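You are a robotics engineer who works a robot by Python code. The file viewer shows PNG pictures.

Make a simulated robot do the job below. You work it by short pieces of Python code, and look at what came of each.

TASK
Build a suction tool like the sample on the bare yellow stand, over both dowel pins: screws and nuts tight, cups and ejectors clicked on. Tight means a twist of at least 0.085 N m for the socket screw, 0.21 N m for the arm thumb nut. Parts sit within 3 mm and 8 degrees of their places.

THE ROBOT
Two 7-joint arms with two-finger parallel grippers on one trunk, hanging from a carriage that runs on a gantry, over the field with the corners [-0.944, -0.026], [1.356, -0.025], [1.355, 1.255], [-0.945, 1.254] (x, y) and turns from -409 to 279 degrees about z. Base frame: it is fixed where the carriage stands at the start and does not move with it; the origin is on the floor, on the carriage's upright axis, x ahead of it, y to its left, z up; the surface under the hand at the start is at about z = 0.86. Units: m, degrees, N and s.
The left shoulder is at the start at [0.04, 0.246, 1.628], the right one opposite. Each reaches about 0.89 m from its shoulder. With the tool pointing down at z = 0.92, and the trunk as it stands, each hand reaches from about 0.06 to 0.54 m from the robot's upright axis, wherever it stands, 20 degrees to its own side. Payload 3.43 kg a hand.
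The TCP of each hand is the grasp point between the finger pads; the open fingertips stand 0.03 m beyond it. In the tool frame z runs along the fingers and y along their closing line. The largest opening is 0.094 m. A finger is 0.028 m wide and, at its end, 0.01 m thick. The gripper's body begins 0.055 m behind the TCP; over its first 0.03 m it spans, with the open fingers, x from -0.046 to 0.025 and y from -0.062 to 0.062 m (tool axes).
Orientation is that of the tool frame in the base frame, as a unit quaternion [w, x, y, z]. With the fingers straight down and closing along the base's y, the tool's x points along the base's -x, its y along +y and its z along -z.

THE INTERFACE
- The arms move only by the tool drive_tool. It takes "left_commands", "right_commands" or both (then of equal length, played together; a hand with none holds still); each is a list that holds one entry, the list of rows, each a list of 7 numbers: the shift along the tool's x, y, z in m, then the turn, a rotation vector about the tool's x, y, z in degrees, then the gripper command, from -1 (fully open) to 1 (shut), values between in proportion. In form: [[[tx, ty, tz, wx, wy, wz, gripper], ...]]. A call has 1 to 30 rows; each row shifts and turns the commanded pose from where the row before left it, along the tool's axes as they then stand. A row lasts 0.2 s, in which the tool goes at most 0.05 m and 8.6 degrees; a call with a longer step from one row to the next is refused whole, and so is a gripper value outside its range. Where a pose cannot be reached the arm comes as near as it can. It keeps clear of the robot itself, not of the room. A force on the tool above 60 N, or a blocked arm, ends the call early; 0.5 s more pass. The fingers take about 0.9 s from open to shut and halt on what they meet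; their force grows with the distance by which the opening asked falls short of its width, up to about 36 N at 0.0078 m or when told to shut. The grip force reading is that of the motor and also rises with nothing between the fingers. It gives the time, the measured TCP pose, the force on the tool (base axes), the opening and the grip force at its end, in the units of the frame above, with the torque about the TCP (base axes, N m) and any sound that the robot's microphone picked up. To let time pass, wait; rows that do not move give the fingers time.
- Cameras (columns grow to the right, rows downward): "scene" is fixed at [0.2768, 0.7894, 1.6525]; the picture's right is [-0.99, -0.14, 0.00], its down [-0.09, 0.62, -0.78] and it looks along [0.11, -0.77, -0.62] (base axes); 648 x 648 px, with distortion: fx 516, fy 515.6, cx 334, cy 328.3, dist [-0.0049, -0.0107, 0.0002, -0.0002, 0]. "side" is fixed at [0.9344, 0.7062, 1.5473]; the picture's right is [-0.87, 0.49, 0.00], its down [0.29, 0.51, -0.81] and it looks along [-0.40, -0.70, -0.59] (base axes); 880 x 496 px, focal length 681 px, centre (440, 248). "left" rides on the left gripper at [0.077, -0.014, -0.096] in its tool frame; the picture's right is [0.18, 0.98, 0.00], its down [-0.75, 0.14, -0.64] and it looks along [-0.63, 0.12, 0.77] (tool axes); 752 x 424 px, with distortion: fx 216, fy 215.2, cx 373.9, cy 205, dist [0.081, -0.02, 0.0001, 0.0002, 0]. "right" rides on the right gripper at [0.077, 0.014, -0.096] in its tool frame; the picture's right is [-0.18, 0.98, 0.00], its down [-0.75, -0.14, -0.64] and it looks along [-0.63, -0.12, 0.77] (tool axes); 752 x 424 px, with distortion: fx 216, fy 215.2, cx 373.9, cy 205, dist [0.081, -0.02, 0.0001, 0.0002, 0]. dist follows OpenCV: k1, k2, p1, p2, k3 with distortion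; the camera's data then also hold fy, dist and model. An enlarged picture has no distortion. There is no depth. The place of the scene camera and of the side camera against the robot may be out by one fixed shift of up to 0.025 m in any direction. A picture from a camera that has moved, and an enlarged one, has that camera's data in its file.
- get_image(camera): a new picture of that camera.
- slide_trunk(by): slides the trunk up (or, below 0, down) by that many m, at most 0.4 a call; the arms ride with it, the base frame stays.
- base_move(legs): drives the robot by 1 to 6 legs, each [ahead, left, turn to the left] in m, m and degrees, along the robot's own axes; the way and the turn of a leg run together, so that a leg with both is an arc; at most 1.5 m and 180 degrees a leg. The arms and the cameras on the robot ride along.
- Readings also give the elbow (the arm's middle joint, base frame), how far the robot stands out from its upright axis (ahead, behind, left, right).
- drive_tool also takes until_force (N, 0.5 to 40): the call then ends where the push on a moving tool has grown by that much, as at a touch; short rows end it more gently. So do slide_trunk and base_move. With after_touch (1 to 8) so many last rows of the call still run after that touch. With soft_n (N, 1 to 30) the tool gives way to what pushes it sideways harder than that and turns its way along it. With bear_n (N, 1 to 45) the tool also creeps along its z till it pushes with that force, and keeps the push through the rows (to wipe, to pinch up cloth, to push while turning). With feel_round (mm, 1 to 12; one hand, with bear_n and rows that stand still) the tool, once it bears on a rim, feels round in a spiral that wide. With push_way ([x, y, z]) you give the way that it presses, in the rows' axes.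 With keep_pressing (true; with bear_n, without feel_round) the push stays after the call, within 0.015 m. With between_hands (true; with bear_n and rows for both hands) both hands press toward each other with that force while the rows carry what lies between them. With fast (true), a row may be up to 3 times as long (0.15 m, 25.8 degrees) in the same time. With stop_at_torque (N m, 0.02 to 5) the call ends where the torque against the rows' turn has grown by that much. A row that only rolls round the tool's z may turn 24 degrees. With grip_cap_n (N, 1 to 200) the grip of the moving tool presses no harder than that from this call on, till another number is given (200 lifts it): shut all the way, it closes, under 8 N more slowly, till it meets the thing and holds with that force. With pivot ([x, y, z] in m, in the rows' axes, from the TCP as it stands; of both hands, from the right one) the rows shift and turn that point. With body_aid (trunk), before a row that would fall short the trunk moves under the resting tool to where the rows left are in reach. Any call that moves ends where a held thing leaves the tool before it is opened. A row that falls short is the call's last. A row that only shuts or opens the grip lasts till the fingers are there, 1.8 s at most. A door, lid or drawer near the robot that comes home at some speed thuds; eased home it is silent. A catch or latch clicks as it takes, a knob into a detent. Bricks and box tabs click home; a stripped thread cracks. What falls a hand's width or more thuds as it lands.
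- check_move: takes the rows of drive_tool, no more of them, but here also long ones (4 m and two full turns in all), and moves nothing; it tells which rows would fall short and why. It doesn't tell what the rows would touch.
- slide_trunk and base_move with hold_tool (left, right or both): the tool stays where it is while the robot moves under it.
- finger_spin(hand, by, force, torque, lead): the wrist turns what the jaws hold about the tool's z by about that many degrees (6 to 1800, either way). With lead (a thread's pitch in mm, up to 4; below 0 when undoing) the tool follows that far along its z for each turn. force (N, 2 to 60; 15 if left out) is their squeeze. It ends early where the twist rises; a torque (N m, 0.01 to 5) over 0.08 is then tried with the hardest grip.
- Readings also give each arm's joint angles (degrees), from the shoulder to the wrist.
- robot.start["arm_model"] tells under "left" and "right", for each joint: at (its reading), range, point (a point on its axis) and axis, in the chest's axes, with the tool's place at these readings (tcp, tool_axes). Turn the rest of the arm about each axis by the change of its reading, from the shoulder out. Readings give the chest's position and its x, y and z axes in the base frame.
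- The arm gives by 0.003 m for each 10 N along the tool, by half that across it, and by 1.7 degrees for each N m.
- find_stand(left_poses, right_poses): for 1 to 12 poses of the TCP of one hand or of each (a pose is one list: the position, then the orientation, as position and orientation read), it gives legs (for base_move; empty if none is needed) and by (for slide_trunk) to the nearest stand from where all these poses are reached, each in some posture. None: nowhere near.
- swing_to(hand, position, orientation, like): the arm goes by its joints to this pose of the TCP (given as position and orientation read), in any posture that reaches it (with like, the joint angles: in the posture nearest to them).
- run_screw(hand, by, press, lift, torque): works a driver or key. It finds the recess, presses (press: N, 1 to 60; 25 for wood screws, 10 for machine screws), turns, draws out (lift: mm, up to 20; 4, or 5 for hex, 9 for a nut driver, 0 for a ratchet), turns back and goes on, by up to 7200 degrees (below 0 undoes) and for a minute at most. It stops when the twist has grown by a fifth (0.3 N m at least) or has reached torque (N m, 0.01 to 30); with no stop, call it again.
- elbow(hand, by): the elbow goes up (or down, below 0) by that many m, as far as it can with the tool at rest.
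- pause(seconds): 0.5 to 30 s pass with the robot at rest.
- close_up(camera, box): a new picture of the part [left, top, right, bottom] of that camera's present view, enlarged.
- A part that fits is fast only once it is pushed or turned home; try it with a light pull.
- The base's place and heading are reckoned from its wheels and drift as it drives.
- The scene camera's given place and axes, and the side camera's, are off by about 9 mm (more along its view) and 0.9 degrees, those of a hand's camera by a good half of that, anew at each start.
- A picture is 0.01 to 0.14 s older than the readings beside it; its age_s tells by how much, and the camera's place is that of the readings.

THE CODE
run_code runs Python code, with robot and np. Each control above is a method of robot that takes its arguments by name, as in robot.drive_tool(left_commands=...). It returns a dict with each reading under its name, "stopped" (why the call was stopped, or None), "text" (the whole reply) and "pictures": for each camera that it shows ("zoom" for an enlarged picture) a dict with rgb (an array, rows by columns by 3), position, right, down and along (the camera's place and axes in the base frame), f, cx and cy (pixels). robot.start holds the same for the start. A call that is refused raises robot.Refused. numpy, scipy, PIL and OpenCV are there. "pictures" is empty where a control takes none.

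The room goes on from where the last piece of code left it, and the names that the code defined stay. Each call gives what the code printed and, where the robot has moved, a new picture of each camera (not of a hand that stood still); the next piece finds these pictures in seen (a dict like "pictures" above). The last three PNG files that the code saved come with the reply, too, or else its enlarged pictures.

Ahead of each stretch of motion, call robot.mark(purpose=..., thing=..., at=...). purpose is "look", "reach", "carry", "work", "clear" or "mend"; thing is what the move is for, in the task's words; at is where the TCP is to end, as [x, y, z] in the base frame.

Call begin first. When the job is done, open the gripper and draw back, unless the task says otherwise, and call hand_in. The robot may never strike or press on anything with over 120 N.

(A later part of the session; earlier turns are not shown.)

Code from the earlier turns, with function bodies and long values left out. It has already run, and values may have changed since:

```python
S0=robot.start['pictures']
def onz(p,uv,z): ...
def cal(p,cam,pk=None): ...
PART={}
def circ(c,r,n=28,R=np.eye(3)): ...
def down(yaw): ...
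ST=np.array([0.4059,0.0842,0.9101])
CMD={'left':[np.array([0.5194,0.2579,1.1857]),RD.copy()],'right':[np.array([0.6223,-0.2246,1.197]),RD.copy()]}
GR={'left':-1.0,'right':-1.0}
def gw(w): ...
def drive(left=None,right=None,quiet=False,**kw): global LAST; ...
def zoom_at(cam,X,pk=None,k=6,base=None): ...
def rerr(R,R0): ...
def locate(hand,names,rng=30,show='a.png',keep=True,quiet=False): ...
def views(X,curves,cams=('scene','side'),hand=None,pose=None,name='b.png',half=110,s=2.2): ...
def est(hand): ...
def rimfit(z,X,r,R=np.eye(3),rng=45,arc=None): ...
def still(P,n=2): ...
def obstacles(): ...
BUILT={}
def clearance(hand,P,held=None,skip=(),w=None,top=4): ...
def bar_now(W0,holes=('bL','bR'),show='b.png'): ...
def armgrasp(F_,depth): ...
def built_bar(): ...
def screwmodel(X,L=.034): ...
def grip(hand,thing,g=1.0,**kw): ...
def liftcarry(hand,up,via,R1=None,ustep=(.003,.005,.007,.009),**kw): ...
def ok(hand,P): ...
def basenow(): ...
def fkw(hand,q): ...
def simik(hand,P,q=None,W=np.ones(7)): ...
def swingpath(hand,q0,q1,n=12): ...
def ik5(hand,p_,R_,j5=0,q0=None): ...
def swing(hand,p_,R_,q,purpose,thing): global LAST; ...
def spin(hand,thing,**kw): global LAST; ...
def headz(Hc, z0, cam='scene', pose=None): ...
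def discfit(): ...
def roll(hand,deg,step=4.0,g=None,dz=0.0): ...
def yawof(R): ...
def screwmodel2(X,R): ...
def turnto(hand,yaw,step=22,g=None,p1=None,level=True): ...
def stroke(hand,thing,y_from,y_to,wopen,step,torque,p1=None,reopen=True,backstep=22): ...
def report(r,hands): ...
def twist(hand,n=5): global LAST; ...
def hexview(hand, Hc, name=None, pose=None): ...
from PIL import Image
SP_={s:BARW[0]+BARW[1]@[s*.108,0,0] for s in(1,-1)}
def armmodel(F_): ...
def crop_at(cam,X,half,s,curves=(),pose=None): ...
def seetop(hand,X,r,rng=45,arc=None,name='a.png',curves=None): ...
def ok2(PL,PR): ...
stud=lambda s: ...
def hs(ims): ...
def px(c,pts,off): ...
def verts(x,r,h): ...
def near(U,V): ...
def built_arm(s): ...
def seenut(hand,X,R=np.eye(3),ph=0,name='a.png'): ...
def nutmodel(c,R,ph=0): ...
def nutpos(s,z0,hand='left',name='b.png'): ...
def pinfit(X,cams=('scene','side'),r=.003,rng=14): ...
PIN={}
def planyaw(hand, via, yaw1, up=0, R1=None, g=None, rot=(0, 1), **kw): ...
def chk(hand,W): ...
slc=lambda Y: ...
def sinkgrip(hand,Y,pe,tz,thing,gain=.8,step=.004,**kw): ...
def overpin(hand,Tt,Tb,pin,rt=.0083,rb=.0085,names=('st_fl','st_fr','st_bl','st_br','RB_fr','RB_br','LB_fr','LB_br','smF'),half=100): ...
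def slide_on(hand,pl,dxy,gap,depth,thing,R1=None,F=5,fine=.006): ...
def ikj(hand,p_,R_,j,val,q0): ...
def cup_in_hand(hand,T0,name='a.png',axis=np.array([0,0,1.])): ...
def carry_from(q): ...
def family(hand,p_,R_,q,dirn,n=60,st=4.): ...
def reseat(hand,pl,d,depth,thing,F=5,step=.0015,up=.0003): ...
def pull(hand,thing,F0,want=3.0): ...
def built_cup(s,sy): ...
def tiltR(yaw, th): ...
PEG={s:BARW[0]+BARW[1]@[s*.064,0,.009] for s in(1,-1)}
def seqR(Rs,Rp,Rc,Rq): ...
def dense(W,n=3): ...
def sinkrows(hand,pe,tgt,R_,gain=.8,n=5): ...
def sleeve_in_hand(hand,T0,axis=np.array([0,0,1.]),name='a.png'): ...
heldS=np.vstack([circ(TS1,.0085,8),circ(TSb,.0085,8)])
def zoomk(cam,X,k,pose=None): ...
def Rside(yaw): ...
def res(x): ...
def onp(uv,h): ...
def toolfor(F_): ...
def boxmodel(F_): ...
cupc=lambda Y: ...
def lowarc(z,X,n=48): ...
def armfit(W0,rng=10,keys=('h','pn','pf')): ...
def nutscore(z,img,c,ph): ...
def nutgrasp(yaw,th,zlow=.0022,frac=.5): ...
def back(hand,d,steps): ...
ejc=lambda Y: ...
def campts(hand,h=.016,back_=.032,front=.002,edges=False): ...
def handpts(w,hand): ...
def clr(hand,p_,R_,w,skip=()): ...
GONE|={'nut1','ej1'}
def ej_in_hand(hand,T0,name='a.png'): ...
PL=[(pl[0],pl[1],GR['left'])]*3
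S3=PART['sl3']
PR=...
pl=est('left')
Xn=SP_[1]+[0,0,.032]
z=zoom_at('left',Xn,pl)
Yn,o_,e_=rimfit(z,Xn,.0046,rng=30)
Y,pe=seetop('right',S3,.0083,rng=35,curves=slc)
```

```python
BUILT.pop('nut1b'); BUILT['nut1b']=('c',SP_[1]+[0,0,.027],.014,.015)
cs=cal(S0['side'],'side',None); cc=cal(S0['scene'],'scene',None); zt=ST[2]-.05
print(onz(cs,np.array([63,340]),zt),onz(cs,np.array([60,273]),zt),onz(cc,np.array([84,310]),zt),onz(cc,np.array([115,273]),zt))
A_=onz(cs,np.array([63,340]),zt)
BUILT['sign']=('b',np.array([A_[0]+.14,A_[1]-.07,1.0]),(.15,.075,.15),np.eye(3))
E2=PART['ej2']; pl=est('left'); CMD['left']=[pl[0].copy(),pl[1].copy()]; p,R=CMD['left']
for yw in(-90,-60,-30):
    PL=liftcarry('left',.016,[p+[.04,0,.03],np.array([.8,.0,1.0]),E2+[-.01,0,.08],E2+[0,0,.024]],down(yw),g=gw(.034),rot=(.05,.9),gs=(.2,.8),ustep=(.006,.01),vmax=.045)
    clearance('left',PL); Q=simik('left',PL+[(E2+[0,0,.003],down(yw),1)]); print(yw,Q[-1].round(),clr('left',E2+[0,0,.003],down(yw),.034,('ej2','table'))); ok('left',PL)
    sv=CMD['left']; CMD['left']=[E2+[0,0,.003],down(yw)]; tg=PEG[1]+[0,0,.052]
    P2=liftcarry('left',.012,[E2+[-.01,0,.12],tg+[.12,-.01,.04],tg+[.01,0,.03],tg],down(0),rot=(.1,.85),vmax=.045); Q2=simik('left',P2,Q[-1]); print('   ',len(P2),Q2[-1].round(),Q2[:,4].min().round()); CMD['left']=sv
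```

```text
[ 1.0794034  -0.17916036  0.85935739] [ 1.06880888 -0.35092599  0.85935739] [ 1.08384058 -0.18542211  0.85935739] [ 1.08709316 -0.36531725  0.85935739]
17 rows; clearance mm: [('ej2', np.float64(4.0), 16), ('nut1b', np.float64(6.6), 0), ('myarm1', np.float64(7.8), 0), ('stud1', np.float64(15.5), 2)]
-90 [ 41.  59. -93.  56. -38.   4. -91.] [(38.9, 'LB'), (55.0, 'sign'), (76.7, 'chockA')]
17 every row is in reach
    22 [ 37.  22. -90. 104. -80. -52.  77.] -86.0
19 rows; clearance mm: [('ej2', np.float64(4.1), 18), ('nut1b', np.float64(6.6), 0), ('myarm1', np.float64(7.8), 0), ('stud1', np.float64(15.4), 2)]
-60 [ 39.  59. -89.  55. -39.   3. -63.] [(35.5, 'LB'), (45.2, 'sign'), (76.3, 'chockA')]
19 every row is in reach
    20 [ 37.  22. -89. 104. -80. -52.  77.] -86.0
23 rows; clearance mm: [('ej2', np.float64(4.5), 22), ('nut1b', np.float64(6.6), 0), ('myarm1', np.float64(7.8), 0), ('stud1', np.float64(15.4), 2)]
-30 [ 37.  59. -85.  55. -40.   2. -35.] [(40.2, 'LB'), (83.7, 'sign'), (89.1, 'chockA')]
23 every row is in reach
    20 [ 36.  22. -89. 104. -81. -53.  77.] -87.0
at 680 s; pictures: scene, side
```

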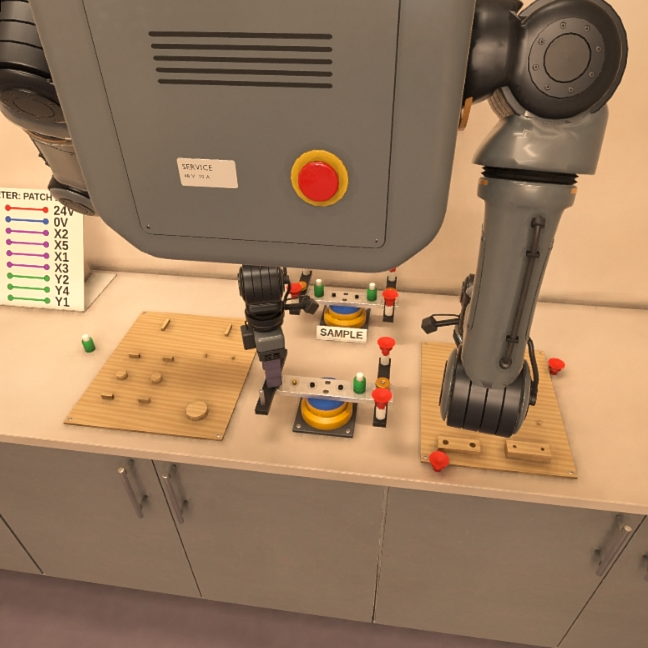

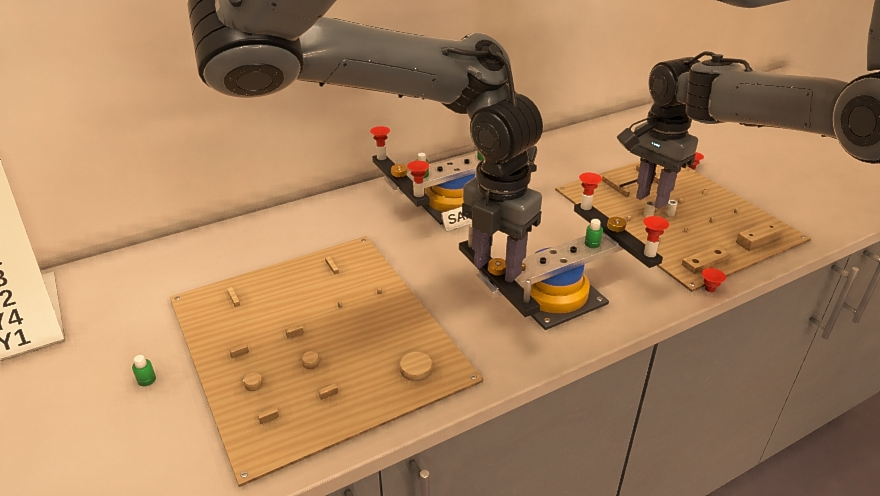

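```python
Re2=down(-130)
PL=liftcarry('left',.016,[p+[.04,0,.03],np.array([.8,.0,1.0]),E2+[-.01,0,.08],E2+[0,0,.024]],Re2,g=gw(.034),rot=(.05,.9),gs=(.2,.8),ustep=(.006,.01),vmax=.045)
Y,pe=seetop('right',Y,.0083,rng=35,name=None)
PR=sinkrows('right',pe,Y+[0,0,.017],down(12),n=6)
clearance('left',PL); print(simik('left',PL)[-1].round())
if ok2(PL,PR):
    robot.mark(purpose='reach',thing='second ejector (left hand); third sleeve (right hand)',at=[round(float(x),4) for x in E2+[0,0,.003]])
    drive(left=still(PL,1),right=PR)
    Y,pe=seetop('right',Y,.0083,rng=35,curves=slc); ts=pe[1].T@(Y-pe[0]); print('sleeve in tool',(ts*1000).round(2))
    Ye,pl=seetop('left',E2,.0065,rng=45,curves=ejc,name='b.png')
    ims=[]
    for sy in(1,-1): PIN[1,sy],im=pinfit(SP_[1]+[.0005,sy*.072,.048]); ims.append(im)
    Image.fromarray(hs(ims)).save('c.png')
```

```text
top vs model [-0.23 -0.14  0.  ] vs tcp [ -1.47  -1.5  -38.17] 0.98 1.59 | est-cmd [0.44 0.85 2.17] [ 0.11 -0.1  -0.13]
17 rows; clearance mm: [('ej2', np.float64(4.3), 16), ('nut1b', np.float64(6.6), 0), ('myarm1', np.float64(7.8), 0), ('stud1', np.float64(15.5), 2)]
[  45.   63.  -98.   62.  -38.    3. -128.]
17 every row is in reach
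left pos [ 0.9878 -0.0395  0.9241] err [-0.4  0.6  0.2] [-0.06 -0.15  0.13] F [0.3, -0.5, 0.3] T [0.0, 0.02, -0.02] w 0.0344 ff 0.1 q [45, 63, -98, 62, -38, 3, -128]
right pos [ 0.1296 -0.0042  0.9072] err [-0.7  0.7 -0.5] [ 0.34 -0.08 -0.23] F [0.2, 0.1, -0.3] T [0.04, 0.0, 0.0] w 0.0274 ff 0.1 q [-18, -2, 8, 94, -3, -77, 73]
t 684.2 chest [-0.2 -0.2  0.9] []
top vs model [-0.36  1.07  0.  ] vs tcp [  0.55   0.04 -17.56] 0.96 1.52 | est-cmd [-1.21  0.73  0.56] [ 0.22 -0.21 -0.37]
sleeve in tool [ 0.51  0.1  17.56]
top vs model [-3.19 -3.84  0.  ] vs tcp [ -3.17  -4.28 -25.04] 0.65 0.91 | est-cmd [-0.02  0.44  1.04] [-0.14  0.03  0.01]
  scene [0.52 0.03 0.  ] 1.0 0.81
  side [ 0.41 -0.18  0.  ] 1.0 0.81
pin [ 0.51 -0.03  0.07] [ 0.2 -0.6  0.1  0.5  0.2]
  scene [ 0.01 -0.15  0.  ] 1.0 0.6
  side [-0.17 -0.41  0.  ] 0.98 0.66
pin [-0.03 -0.18  0.11] [ 0.2 -0.6  0.   0.5  0.4]
at 684 s; pictures: scene, right, left, side, a.png, b.png, c.png
```

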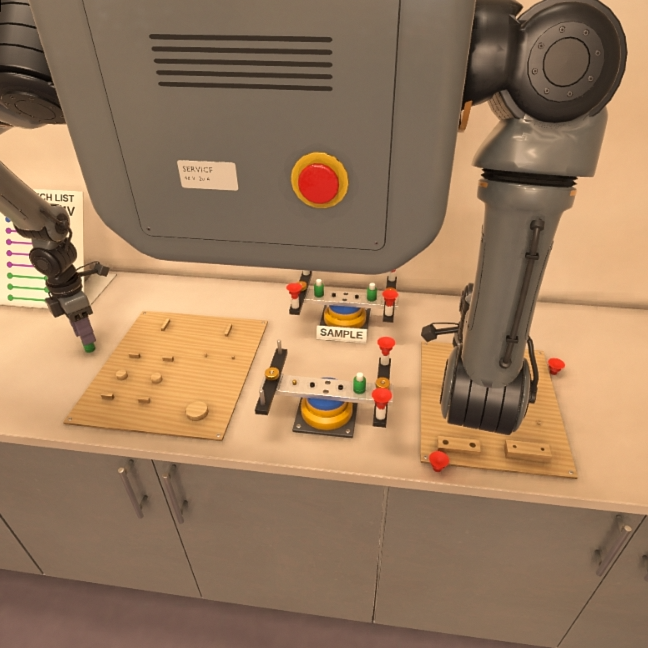

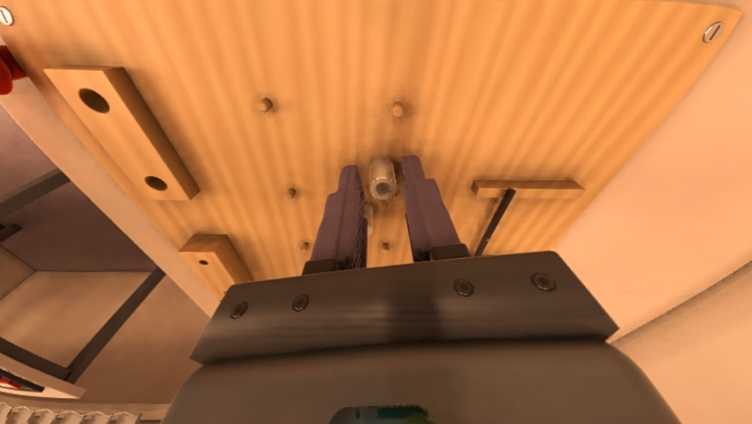

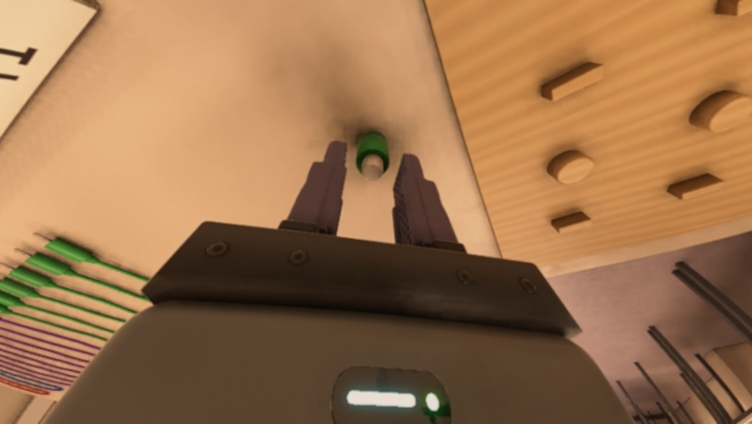

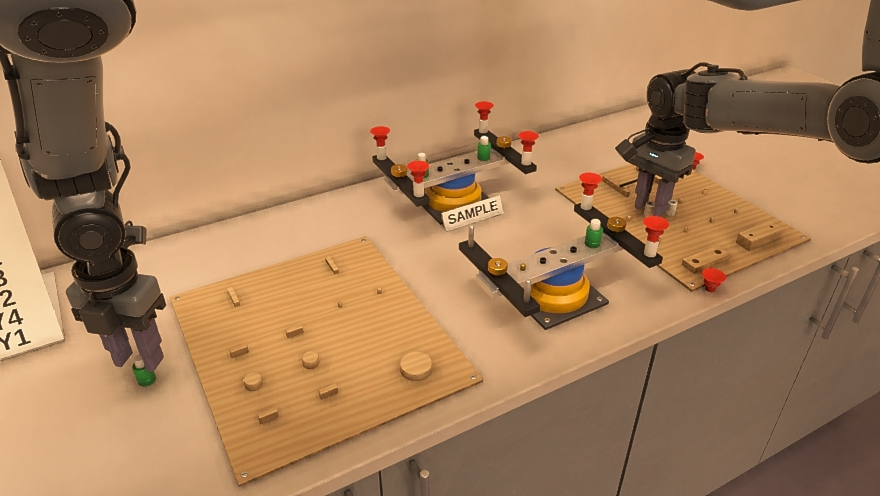

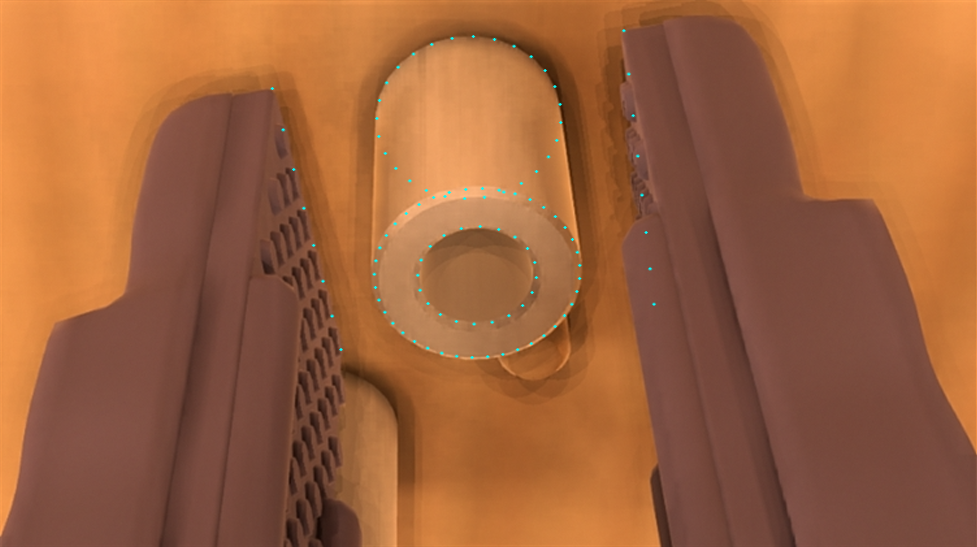

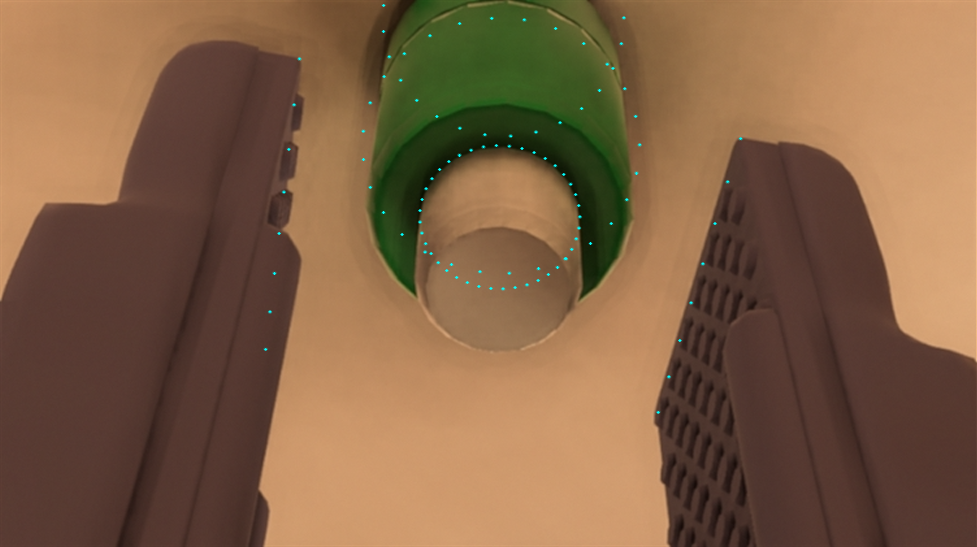

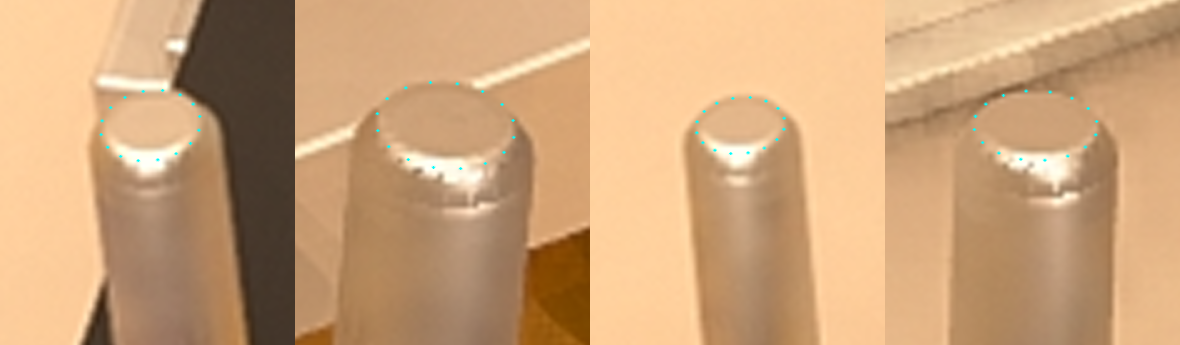

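```python
print(SP_.keys() if hasattr(SP_,'keys') else SP_)
print(BUILT.keys()); print(obstacles().keys())
print(Y,pe,ts,E2)
```

```text
dict_keys([1, -1])
dict_keys(['mybar', 'stud1', 'peg1', 'stud-1', 'peg-1', 'screw1', 'screw2', 'myarm-1', 'apin-11', 'apin-1-1', 'nut-1', 'sl-1-1', 'mycup-1-1', 'mycupb-1-1', 'chockA', 'chockB', 'round', 'sl-11', 'mycup-11', 'mycupb-11', 'myarm1', 'apin11', 'apin1-1', 'ej-1', 'ejt-1', 'nut1b', 'sign'])
dict_keys(['table', 'wall', 'LB', 'RB', 'smbar', 'smstand', 'smsign', 'smarm-1', 'smnut-1', 'smej-1', 'smcup-1-1', 'smcup-11', 'smarm1', 'smnut1', 'smej1', 'smcup1-1', 'smcup11', 'stand', 'standlow', 'sl3', 'sl4', 'ej2', 'cup3', 'cup4', 'mybar', 'stud1', 'peg1', 'stud-1', 'peg-1', 'screw1', 'screw2', 'myarm-1', 'apin-11', 'apin-1-1', 'nut-1', 'sl-1-1', 'mycup-1-1', 'mycupb-1-1', 'chockA', 'chockB', 'round', 'sl-11', 'mycup-11', 'mycupb-11', 'myarm1', 'apin11', 'apin1-1', 'ej-1', 'ejt-1', 'nut1b', 'sign'])
[ 0.12968353 -0.00409554  0.89066283] (array([ 0.12912968, -0.00413677,  0.90822074]), array([[ 0.97902495,  0.20373077,  0.00198192],
       [ 0.20372705, -0.97902582,  0.00192961],
       [ 0.00233347, -0.00148537, -0.99999617]])) [5.09659758e-04 9.85533228e-05 1.75590240e-02] [ 0.98812719 -0.04010105  0.89987217]
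at 684 s; pictures: none, as the robot has not moved
```

```python
from PIL import Image
s1=robot.get_image(camera='scene'); s2=robot.get_image(camera='side')
Image.fromarray(s1['pictures']['scene']['rgb']).save('s1.png'); Image.fromarray(s2['pictures']['side']['rgb']).save('s2.png')
Ye,pel=seetop('left',E2,.0065,rng=15,curves=ejc,name='a.png')
```

```text
top vs model [-0.24  1.23  0.  ] vs tcp [ -0.22   0.78 -25.04] 0.71 1.4 | est-cmd [-0.02  0.44  1.04] [-0.14  0.03  0.01]
at 684 s; pictures: s1.png, s2.png, a.png
```

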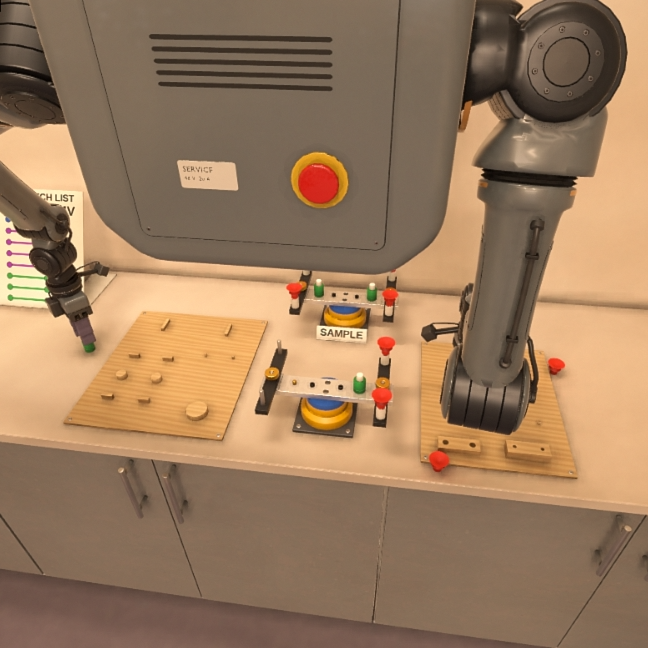

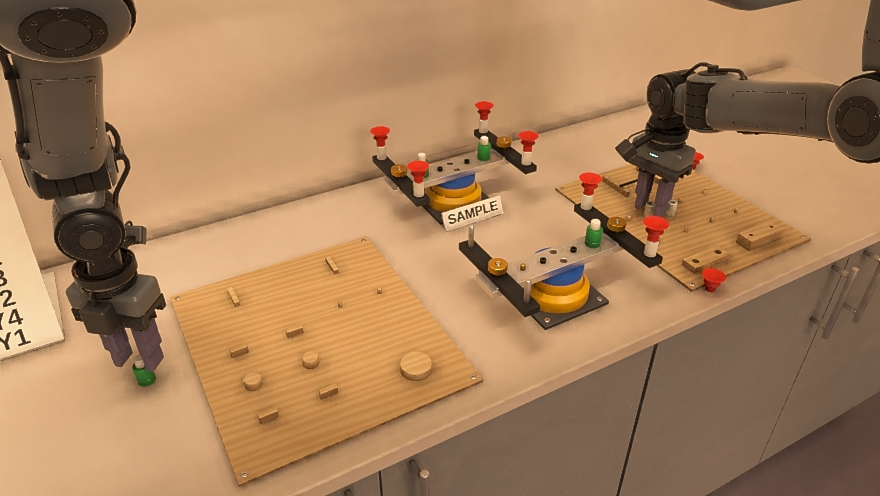

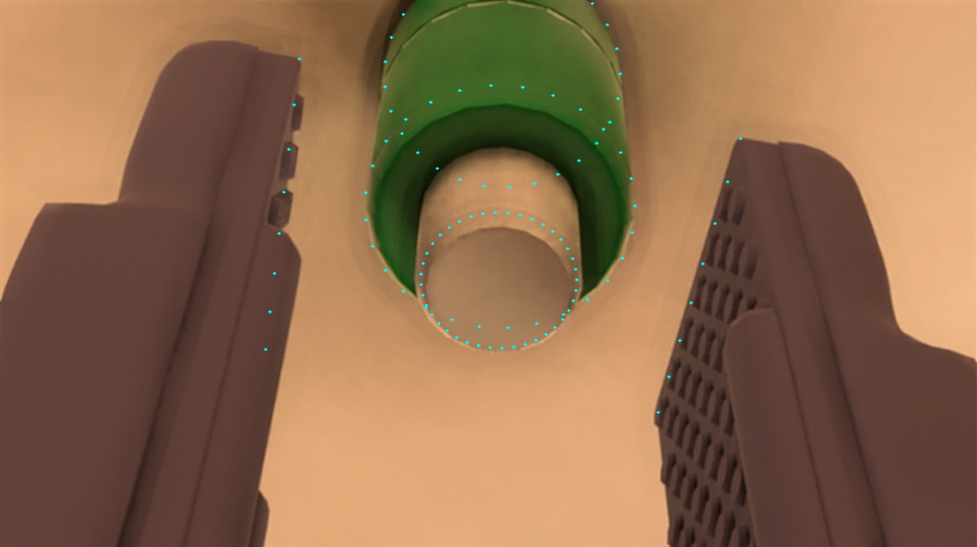

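```python
Et=Ye+np.array([0.0002,-0.0003,0])
PL=sinkrows('left',pel,Et+[0,0,.003],Re2,gain=.75,n=5)
p,R=CMD['right']; PR=[(p,R,1.0)]*5
if ok2(PL,PR):
    robot.mark(purpose='reach',thing='sleeve (right) and ejector (left)',at=[round(float(x),4) for x in PL[-1][0]])
    drive(left=PL,right=PR); GONE.add('sl3')
    Ye2,pel2=seetop('left',Et,.0065,rng=12,curves=ejc,name='b.png')
    Ts,Tsb=sleeve_in_hand('right',ts)
```

```text
5 every row is in reach
left pos [ 0.9877 -0.0377  0.9014] err [-0.4  1.6 -1.5] [-0.29 -0.17  0.15] F [0.9, 0.1, 0.0] T [0.0, -0.03, 0.02] w 0.0344 ff 0.0 q [43, 60, -98, 57, -36, 5, -128]
right pos [ 0.1301 -0.0044  0.9071] err [-0.2  0.5 -0.6] [0.09 0.13 0.01] F [0.8, -0.3, -0.1] T [0.02, -0.02, -0.01] w 0.0157 ff 36.0 q [-18, -1, 7, 94, -2, -76, 73]
t 685.6 chest [-0.2 -0.2  0.9] []
top vs model [ 0.34 -0.09  0.  ] vs tcp [ 0.1  -1.21 -2.67] 0.75 1.58 | est-cmd [ 0.23  1.25 -0.33] [-0.25 -0.01  0.  ]
top [ 0.68 -0.09 17.56] 0.69 0.86 bottom [ 0.69 -0.1  42.56] 1.0 0.5 off axis [ 0.01 -0.    0.  ]
at 686 s; pictures: scene, right, left, side, b.png, a.png
```

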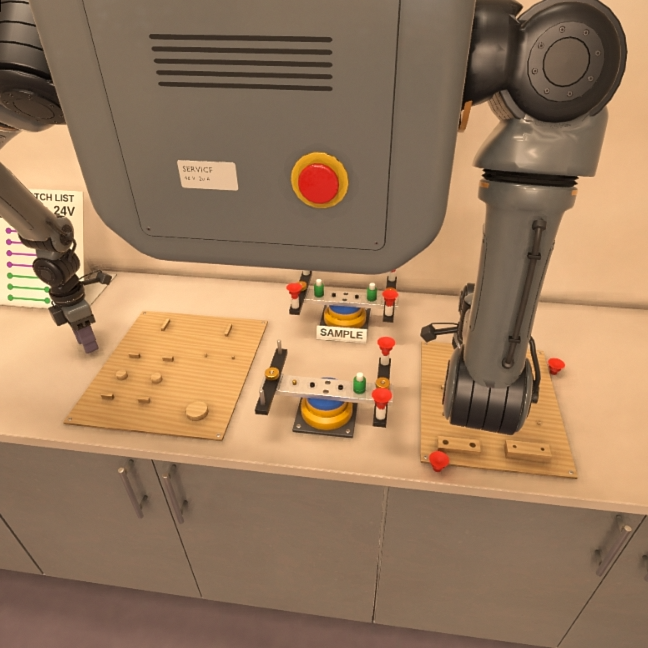

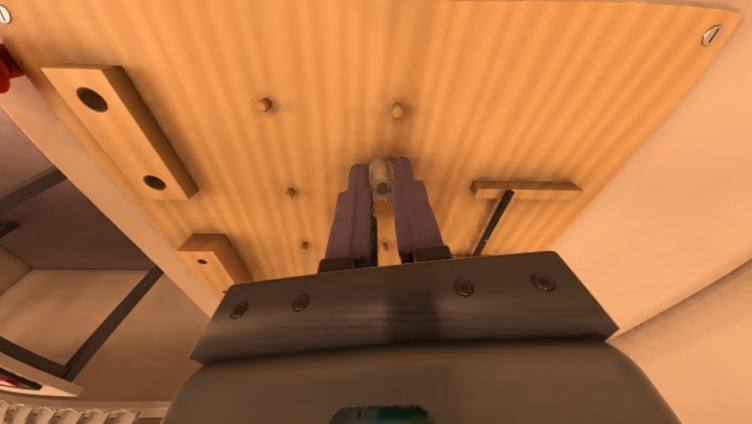

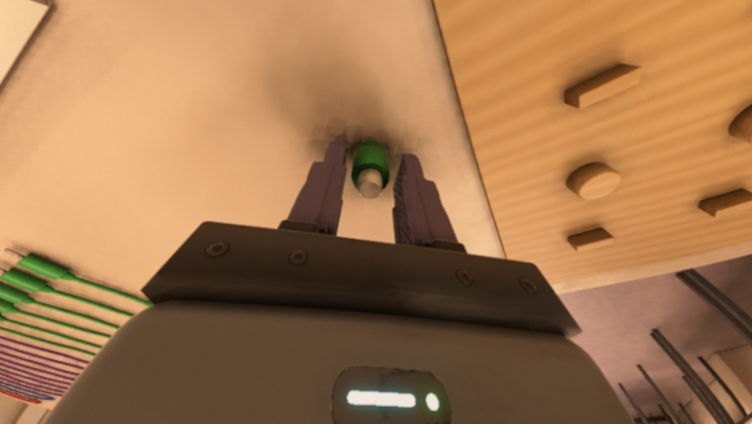

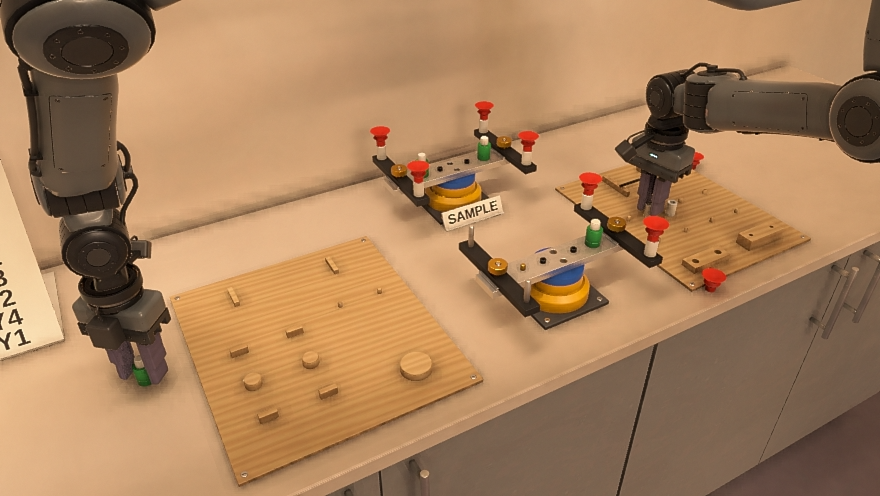

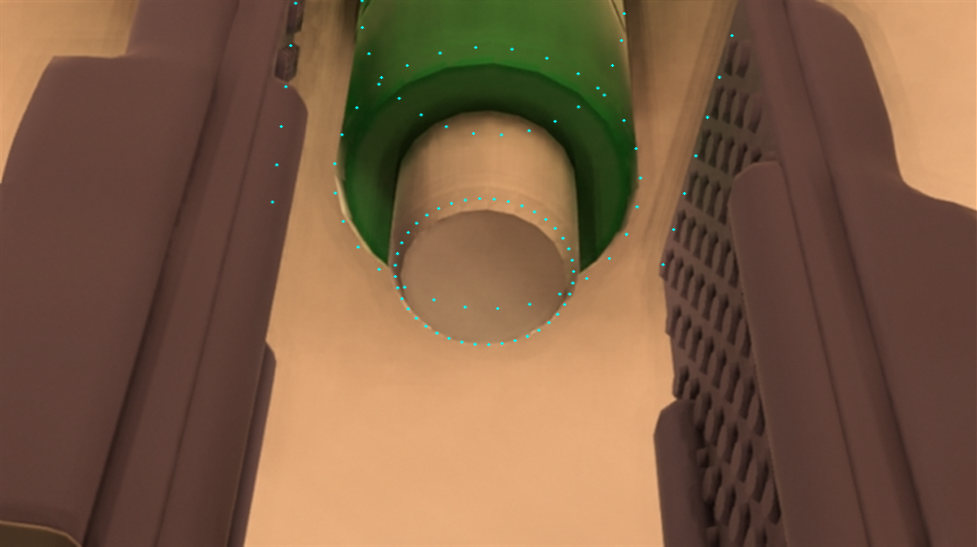

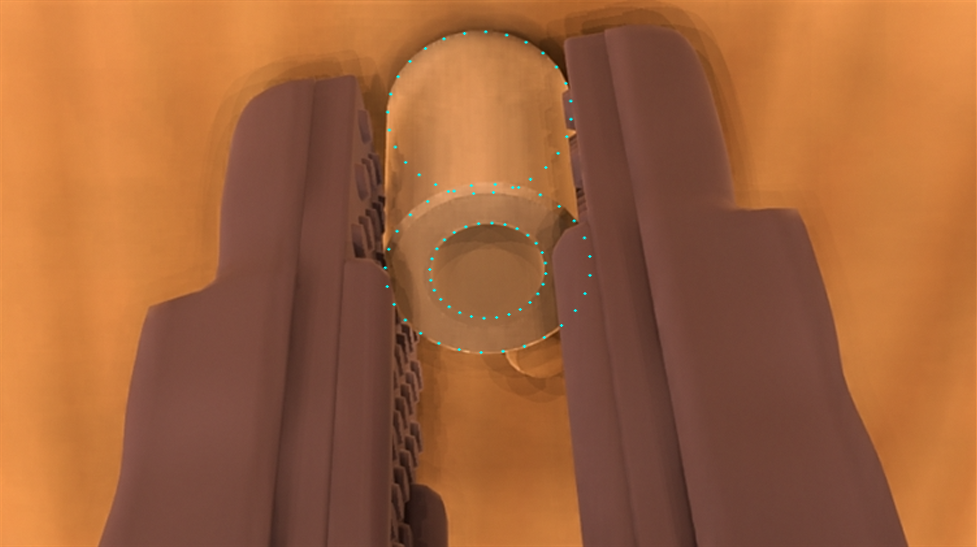

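```python
pin=PIN[1,-1]
Rs3=down(100)
hov=pin+[0,0,.008]-Rs3@Tsb
print(hov)
p,R=CMD['right']
PR=still(liftcarry('right',.020,[p+[0.01,0,.10],np.r_[.24,0.005,1.08],np.r_[hov[:2],1.08],hov],Rs3,rot=(.15,.85),r=.05))
print(len(PR))
clearance('right',PR,held=heldS,skip=('sl3',))
ok('right',PR)
```

```text
[0.51406689 0.01017349 1.03176938]
24
24 rows; clearance mm: [('RB', np.float64(-2.4), 0), ('table', np.float64(3.6), 0), ('apin1-1', np.float64(5.4), 21), ('sl4', np.float64(11.5), 0)]
24 every row is in reach
at 686 s; pictures: scene, side
```

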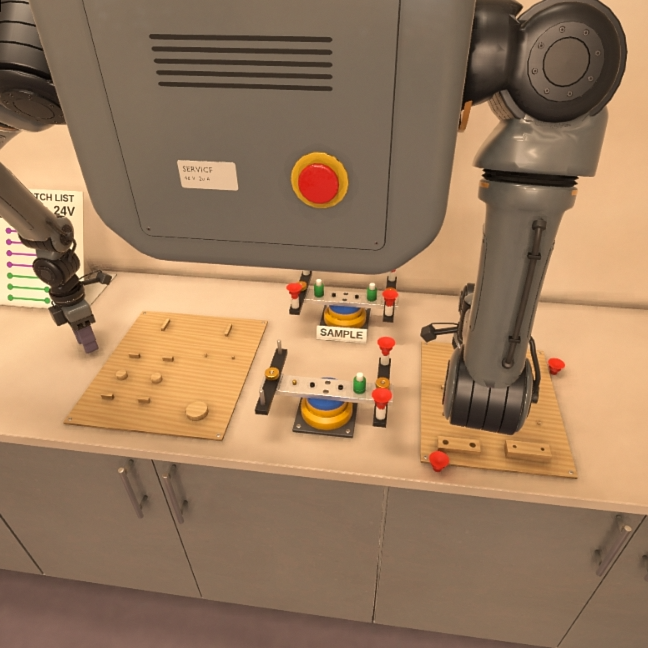

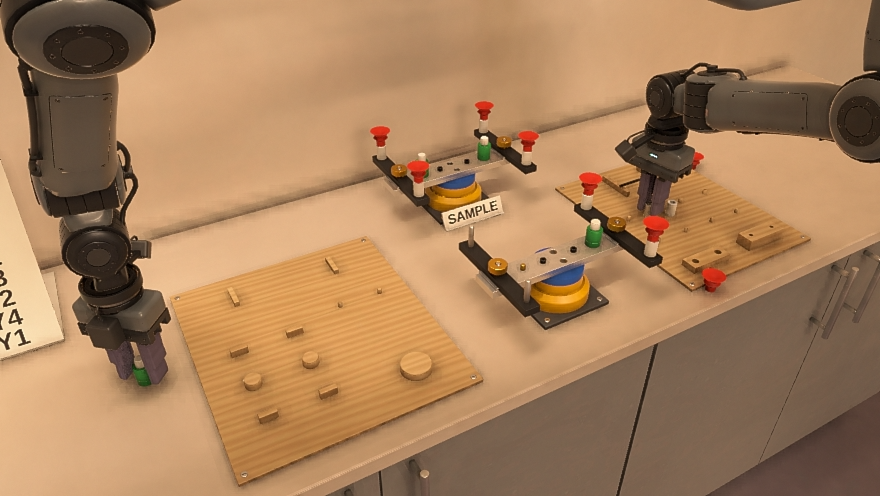

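```python
Q=simik('right',PR); print(Q.round(0)[::3]); print(Q[-1].round(0))
clearance('right',PR,held=heldS,skip=('sl3','RB','table','apin1-1'),top=6)
print(robot.start['arm_model']['right']['joints'] if 'joints' in robot.start['arm_model']['right'] else robot.start['arm_model']['right'])
```

```text
[[ -18.   -2.    7.   95.   -3.  -77.   73.]
 [ -19.   -2.    8.   99.   -3.  -79.   73.]
 [ -22.   -2.    4.  113.   -2.  -91.   75.]
 [ -22.    1.   -6.  122.   -9. -100.   70.]
 [ -17.    2.  -20.  121.  -16. -105.   68.]
 [ -10.   -1.  -32.  113.  -23. -106.   64.]
 [  -3.   -7.  -41.  102.  -28. -106.   58.]
 [   2.   -7.  -47.   90.  -27.  -97.   63.]]
[  2.  -7. -47.  90. -27. -97.  63.]
24 rows; clearance mm: [('sl4', np.float64(11.5), 0), ('mycup-1-1', np.float64(33.1), 11), ('myarm1', np.float64(40.5), 21), ('mycupb-1-1', np.float64(43.1), 11), ('apin-1-1', np.float64(53.1), 12), ('nut1b', np.float64(58.0), 21)]
{'at': [35.35, -1.25, -1.95, 62.22, 0.84, -97.59, 1.49], 'range': [[-66.0, 170.0], [-23.0, 147.0], [-147.0, 147.0], [2.0, 144.0], [-84.0, 84.0], [-115.0, 115.0], [-172.0, 172.0]], 'point': [[0.04, -0.1732, 0.0], [0.04, -0.2462, 0.0], [0.0988, -0.244, -0.0829], [0.2615, -0.2377, -0.2581], [0.5459, -0.2262, -0.2518], [0.6234, -0.2242, -0.2414], [0.6234, -0.2242, -0.2964]], 'axis': [[0.0, -1.0, 0.0], [-0.8156, 0.0, -0.5786], [0.5784, 0.0219, -0.8154], [0.0404, -0.9992, 0.0019], [0.1321, 0.0035, -0.9912], [0.0259, -0.9997, 0.0], [0.0, 0.0, -1.0]], 'slides': [False, False, False, False, False, False, False], 'tcp': [0.6234, -0.2242, -0.4314], 'tool_axes': [[-1.0, 0.0, 0.0], [0.0, 1.0, 0.0], [0.0, 0.0, -1.0]]}
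at 686 s; pictures: none, as the robot has not moved
```

```python
p,R=CMD['left']; pl_=p+R[:,1]*(-.0004)
PL=[(pl_,R,GR['left']+(1-GR['left'])*min(1,(i+1)/5)) for i in range(len(PR))]
robot.mark(purpose='carry',thing='sleeve',at=[round(float(x),4) for x in PR[-1][0]])
drive(left=PL,right=PR); GONE.add('ej2')
Ts,Tsb=sleeve_in_hand('right',Ts,name=None)
pl,B=overpin('right',Ts,Tsb,pin)
Te,Teb=ej_in_hand('left',np.array([0.0008,0,.0027]))
```

```text
left pos [ 0.9892 -0.0381  0.9029] err [0.8 1.4 0. ] [-0.29 -0.17  0.15] F [0.5, -0.16, 0.22] T [-0.04, 0.02, 0.0] w 0.0223 ff 35.6 q [43, 59, -99, 56, -36, 5, -128]
right pos [0.5136 0.0137 1.0309] err [-0.5  3.6 -0.9] [-0.07 -0.09 -0.1 ] F [-0.09, -0.38, -0.02] T [0.02, 0.02, 0.03] w 0.0157 ff 35.8 q [2, -6, -48, 90, -24, -97, 62]
t 690.7 chest [0.2 2.  3.4] []
top [ 0.71 -0.09 17.56] 0.79 0.97 bottom [ 0.74 -0.1  42.56] 0.9 0.64 off axis [ 0.04 -0.01  0.  ]
R60 used {'st_bl': 0.3, 'st_br': 0.2, 'RB_br': 0.0} 
  true [0.5138 0.0132 1.0318] vs read [ 0.2 -0.6  0.9] vs cmd [-0.26  2.99  0.03] [-0.1  -0.06 -0.18]
bottom vs pin [-0.23  2.97  8.03]
tip [ 1.19 -0.03  3.2 ] 1.0 0.26 bottom [ 1.16e+00 -2.00e-02  4.37e+01] 1.0 0.4
at 691 s; pictures: scene, right, left, side, b.png, a.png
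```

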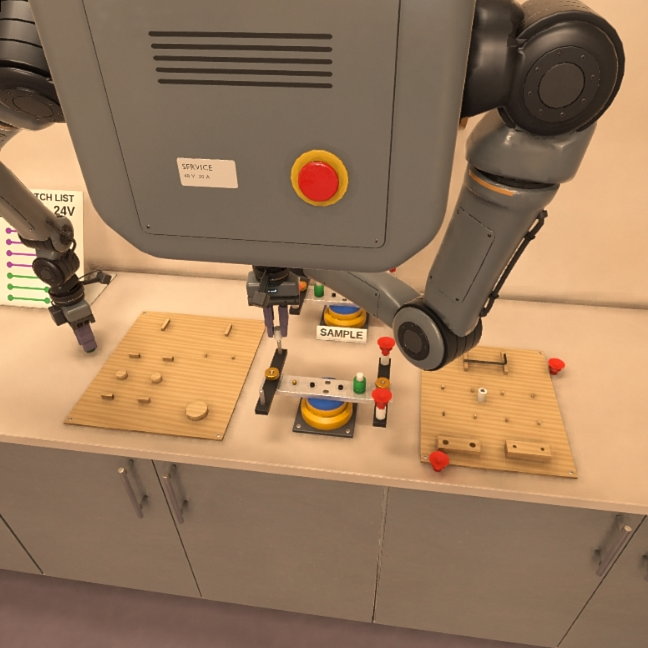

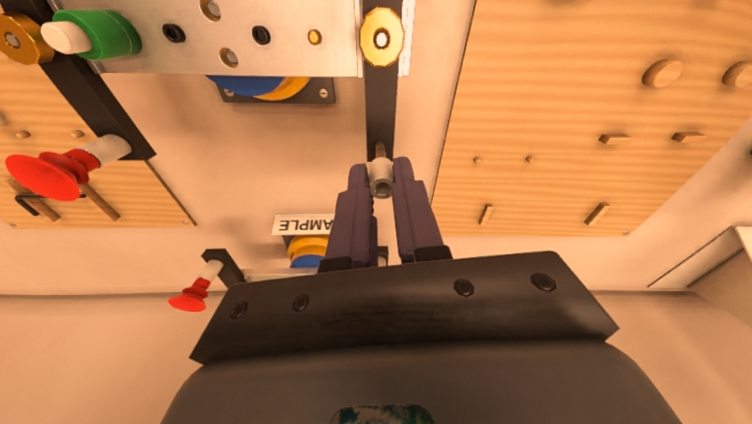

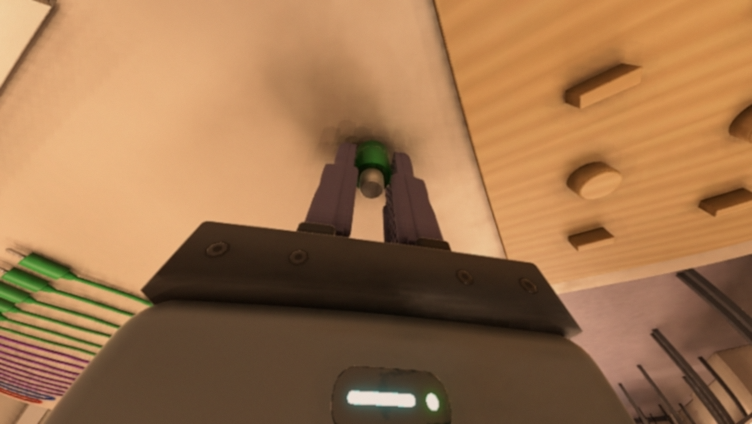

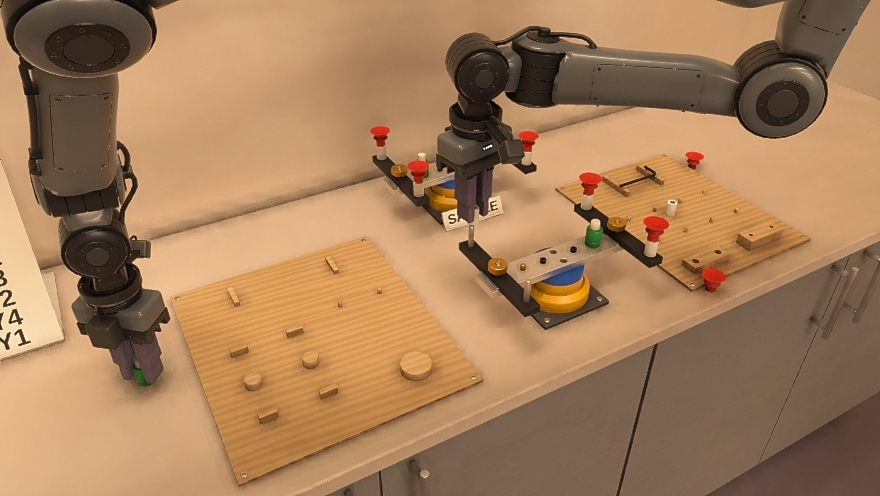

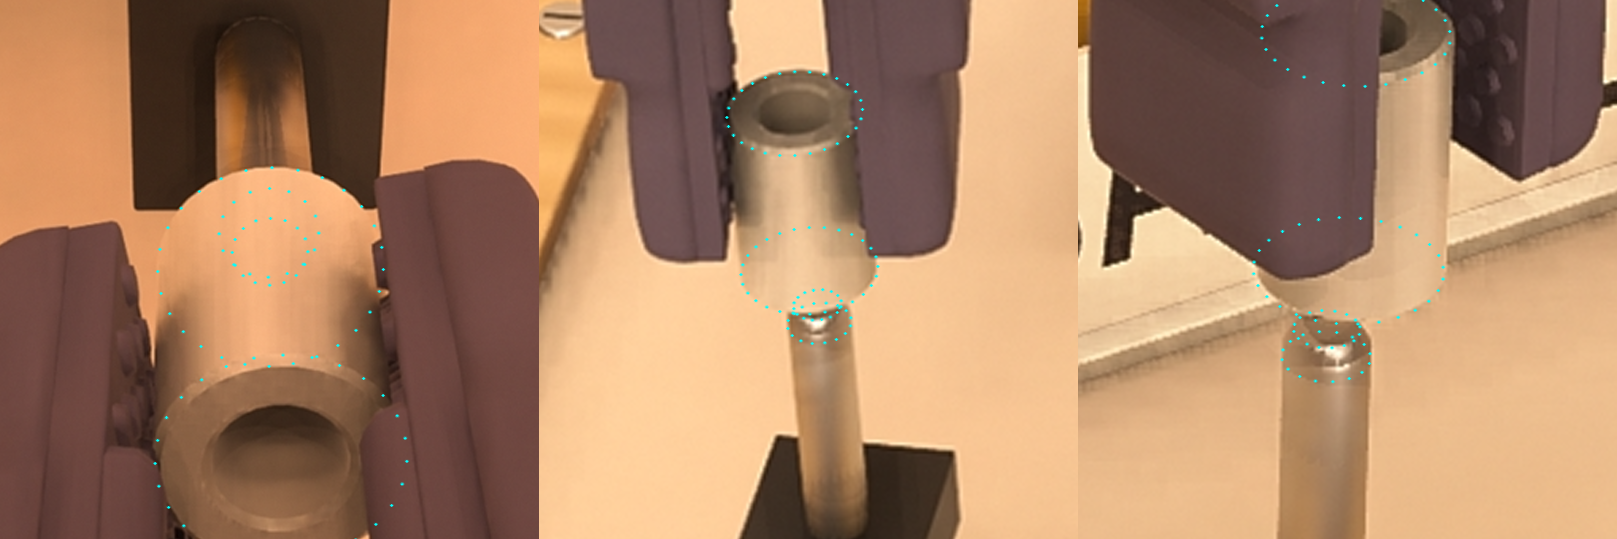

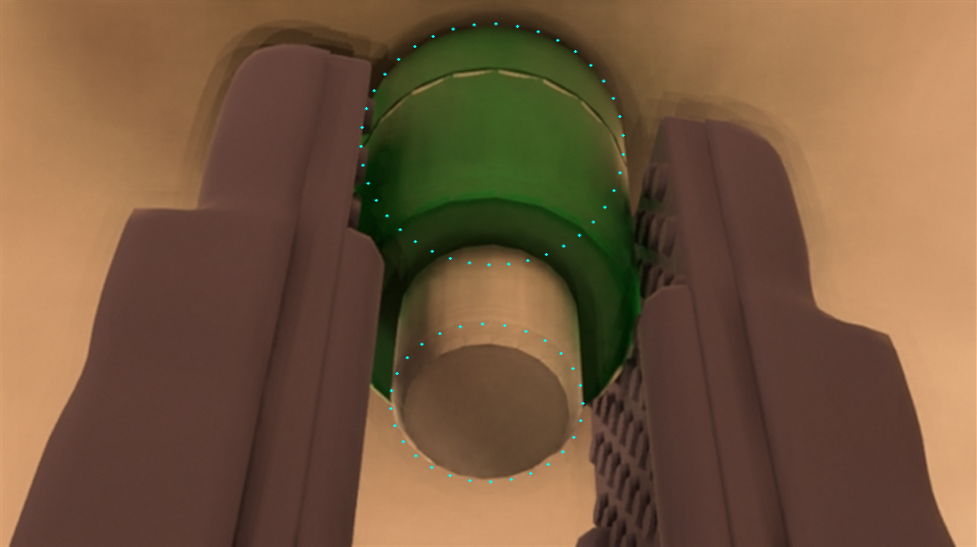

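```python
d=(pin-B)[:2]*.8
r=slide_on('right',pl,d,(B-pin)[2],.037,'sleeve',F=5)
print(r['stopped'])
pl=locate('right',['st_fl','st_fr','st_bl','st_br','RB_fr','RB_br','LB_fr','LB_br','smF'],show=None)
Ts2,Tsb2=sleeve_in_hand('right',Ts,name=None)
B=pl[0]+pl[1]@Tsb2; print('bottom vs pin',((B-pin)*1000).round(2))
views(B,[circ(pl[0]+pl[1]@Ts2,.0083),circ(B,.0085),circ(pin,.003,16)],hand='right',pose=pl,half=120,s=2.2)
```

```text
STOPPED: stopped in row 16 (right hand): the force on the tool changed by as much as was asked; the commanded pose now lies on the row's line, as far along as 
right pos [0.5131 0.0094 0.9881] err [-0.9 -1.4  1.3] [-0.07 -0.09 -0.1 ] F [-0.2, -0.3, 0.5] T [-0.02, 0.02, -0.01] w 0.0157 ff 36.0 q [5, -5, -50, 82, -22, -89, 63]
t 694.8 chest [0.2 2.  3.4] []
stopped in row 16 (right hand): the force on the tool changed by as much as was asked; the commanded pose now lies on the row's line, as far along as the tool got
R61 used {'st_bl': 0.1} 
  true [0.5139 0.0093 0.988 ] vs read [ 0.9 -0.1 -0.1] vs cmd [-0.04 -1.46  1.21] [-0.08 -0.12 -0.11]
top [ 0.42  0.44 17.56] 0.79 0.92 bottom [ 0.83 -0.12 42.56] 1.0 0.14 off axis [ 0.41 -0.56  0.  ]
bottom vs pin [ -0.08  -0.77 -35.79]
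at 695 s; pictures: scene, right, side, b.png
```

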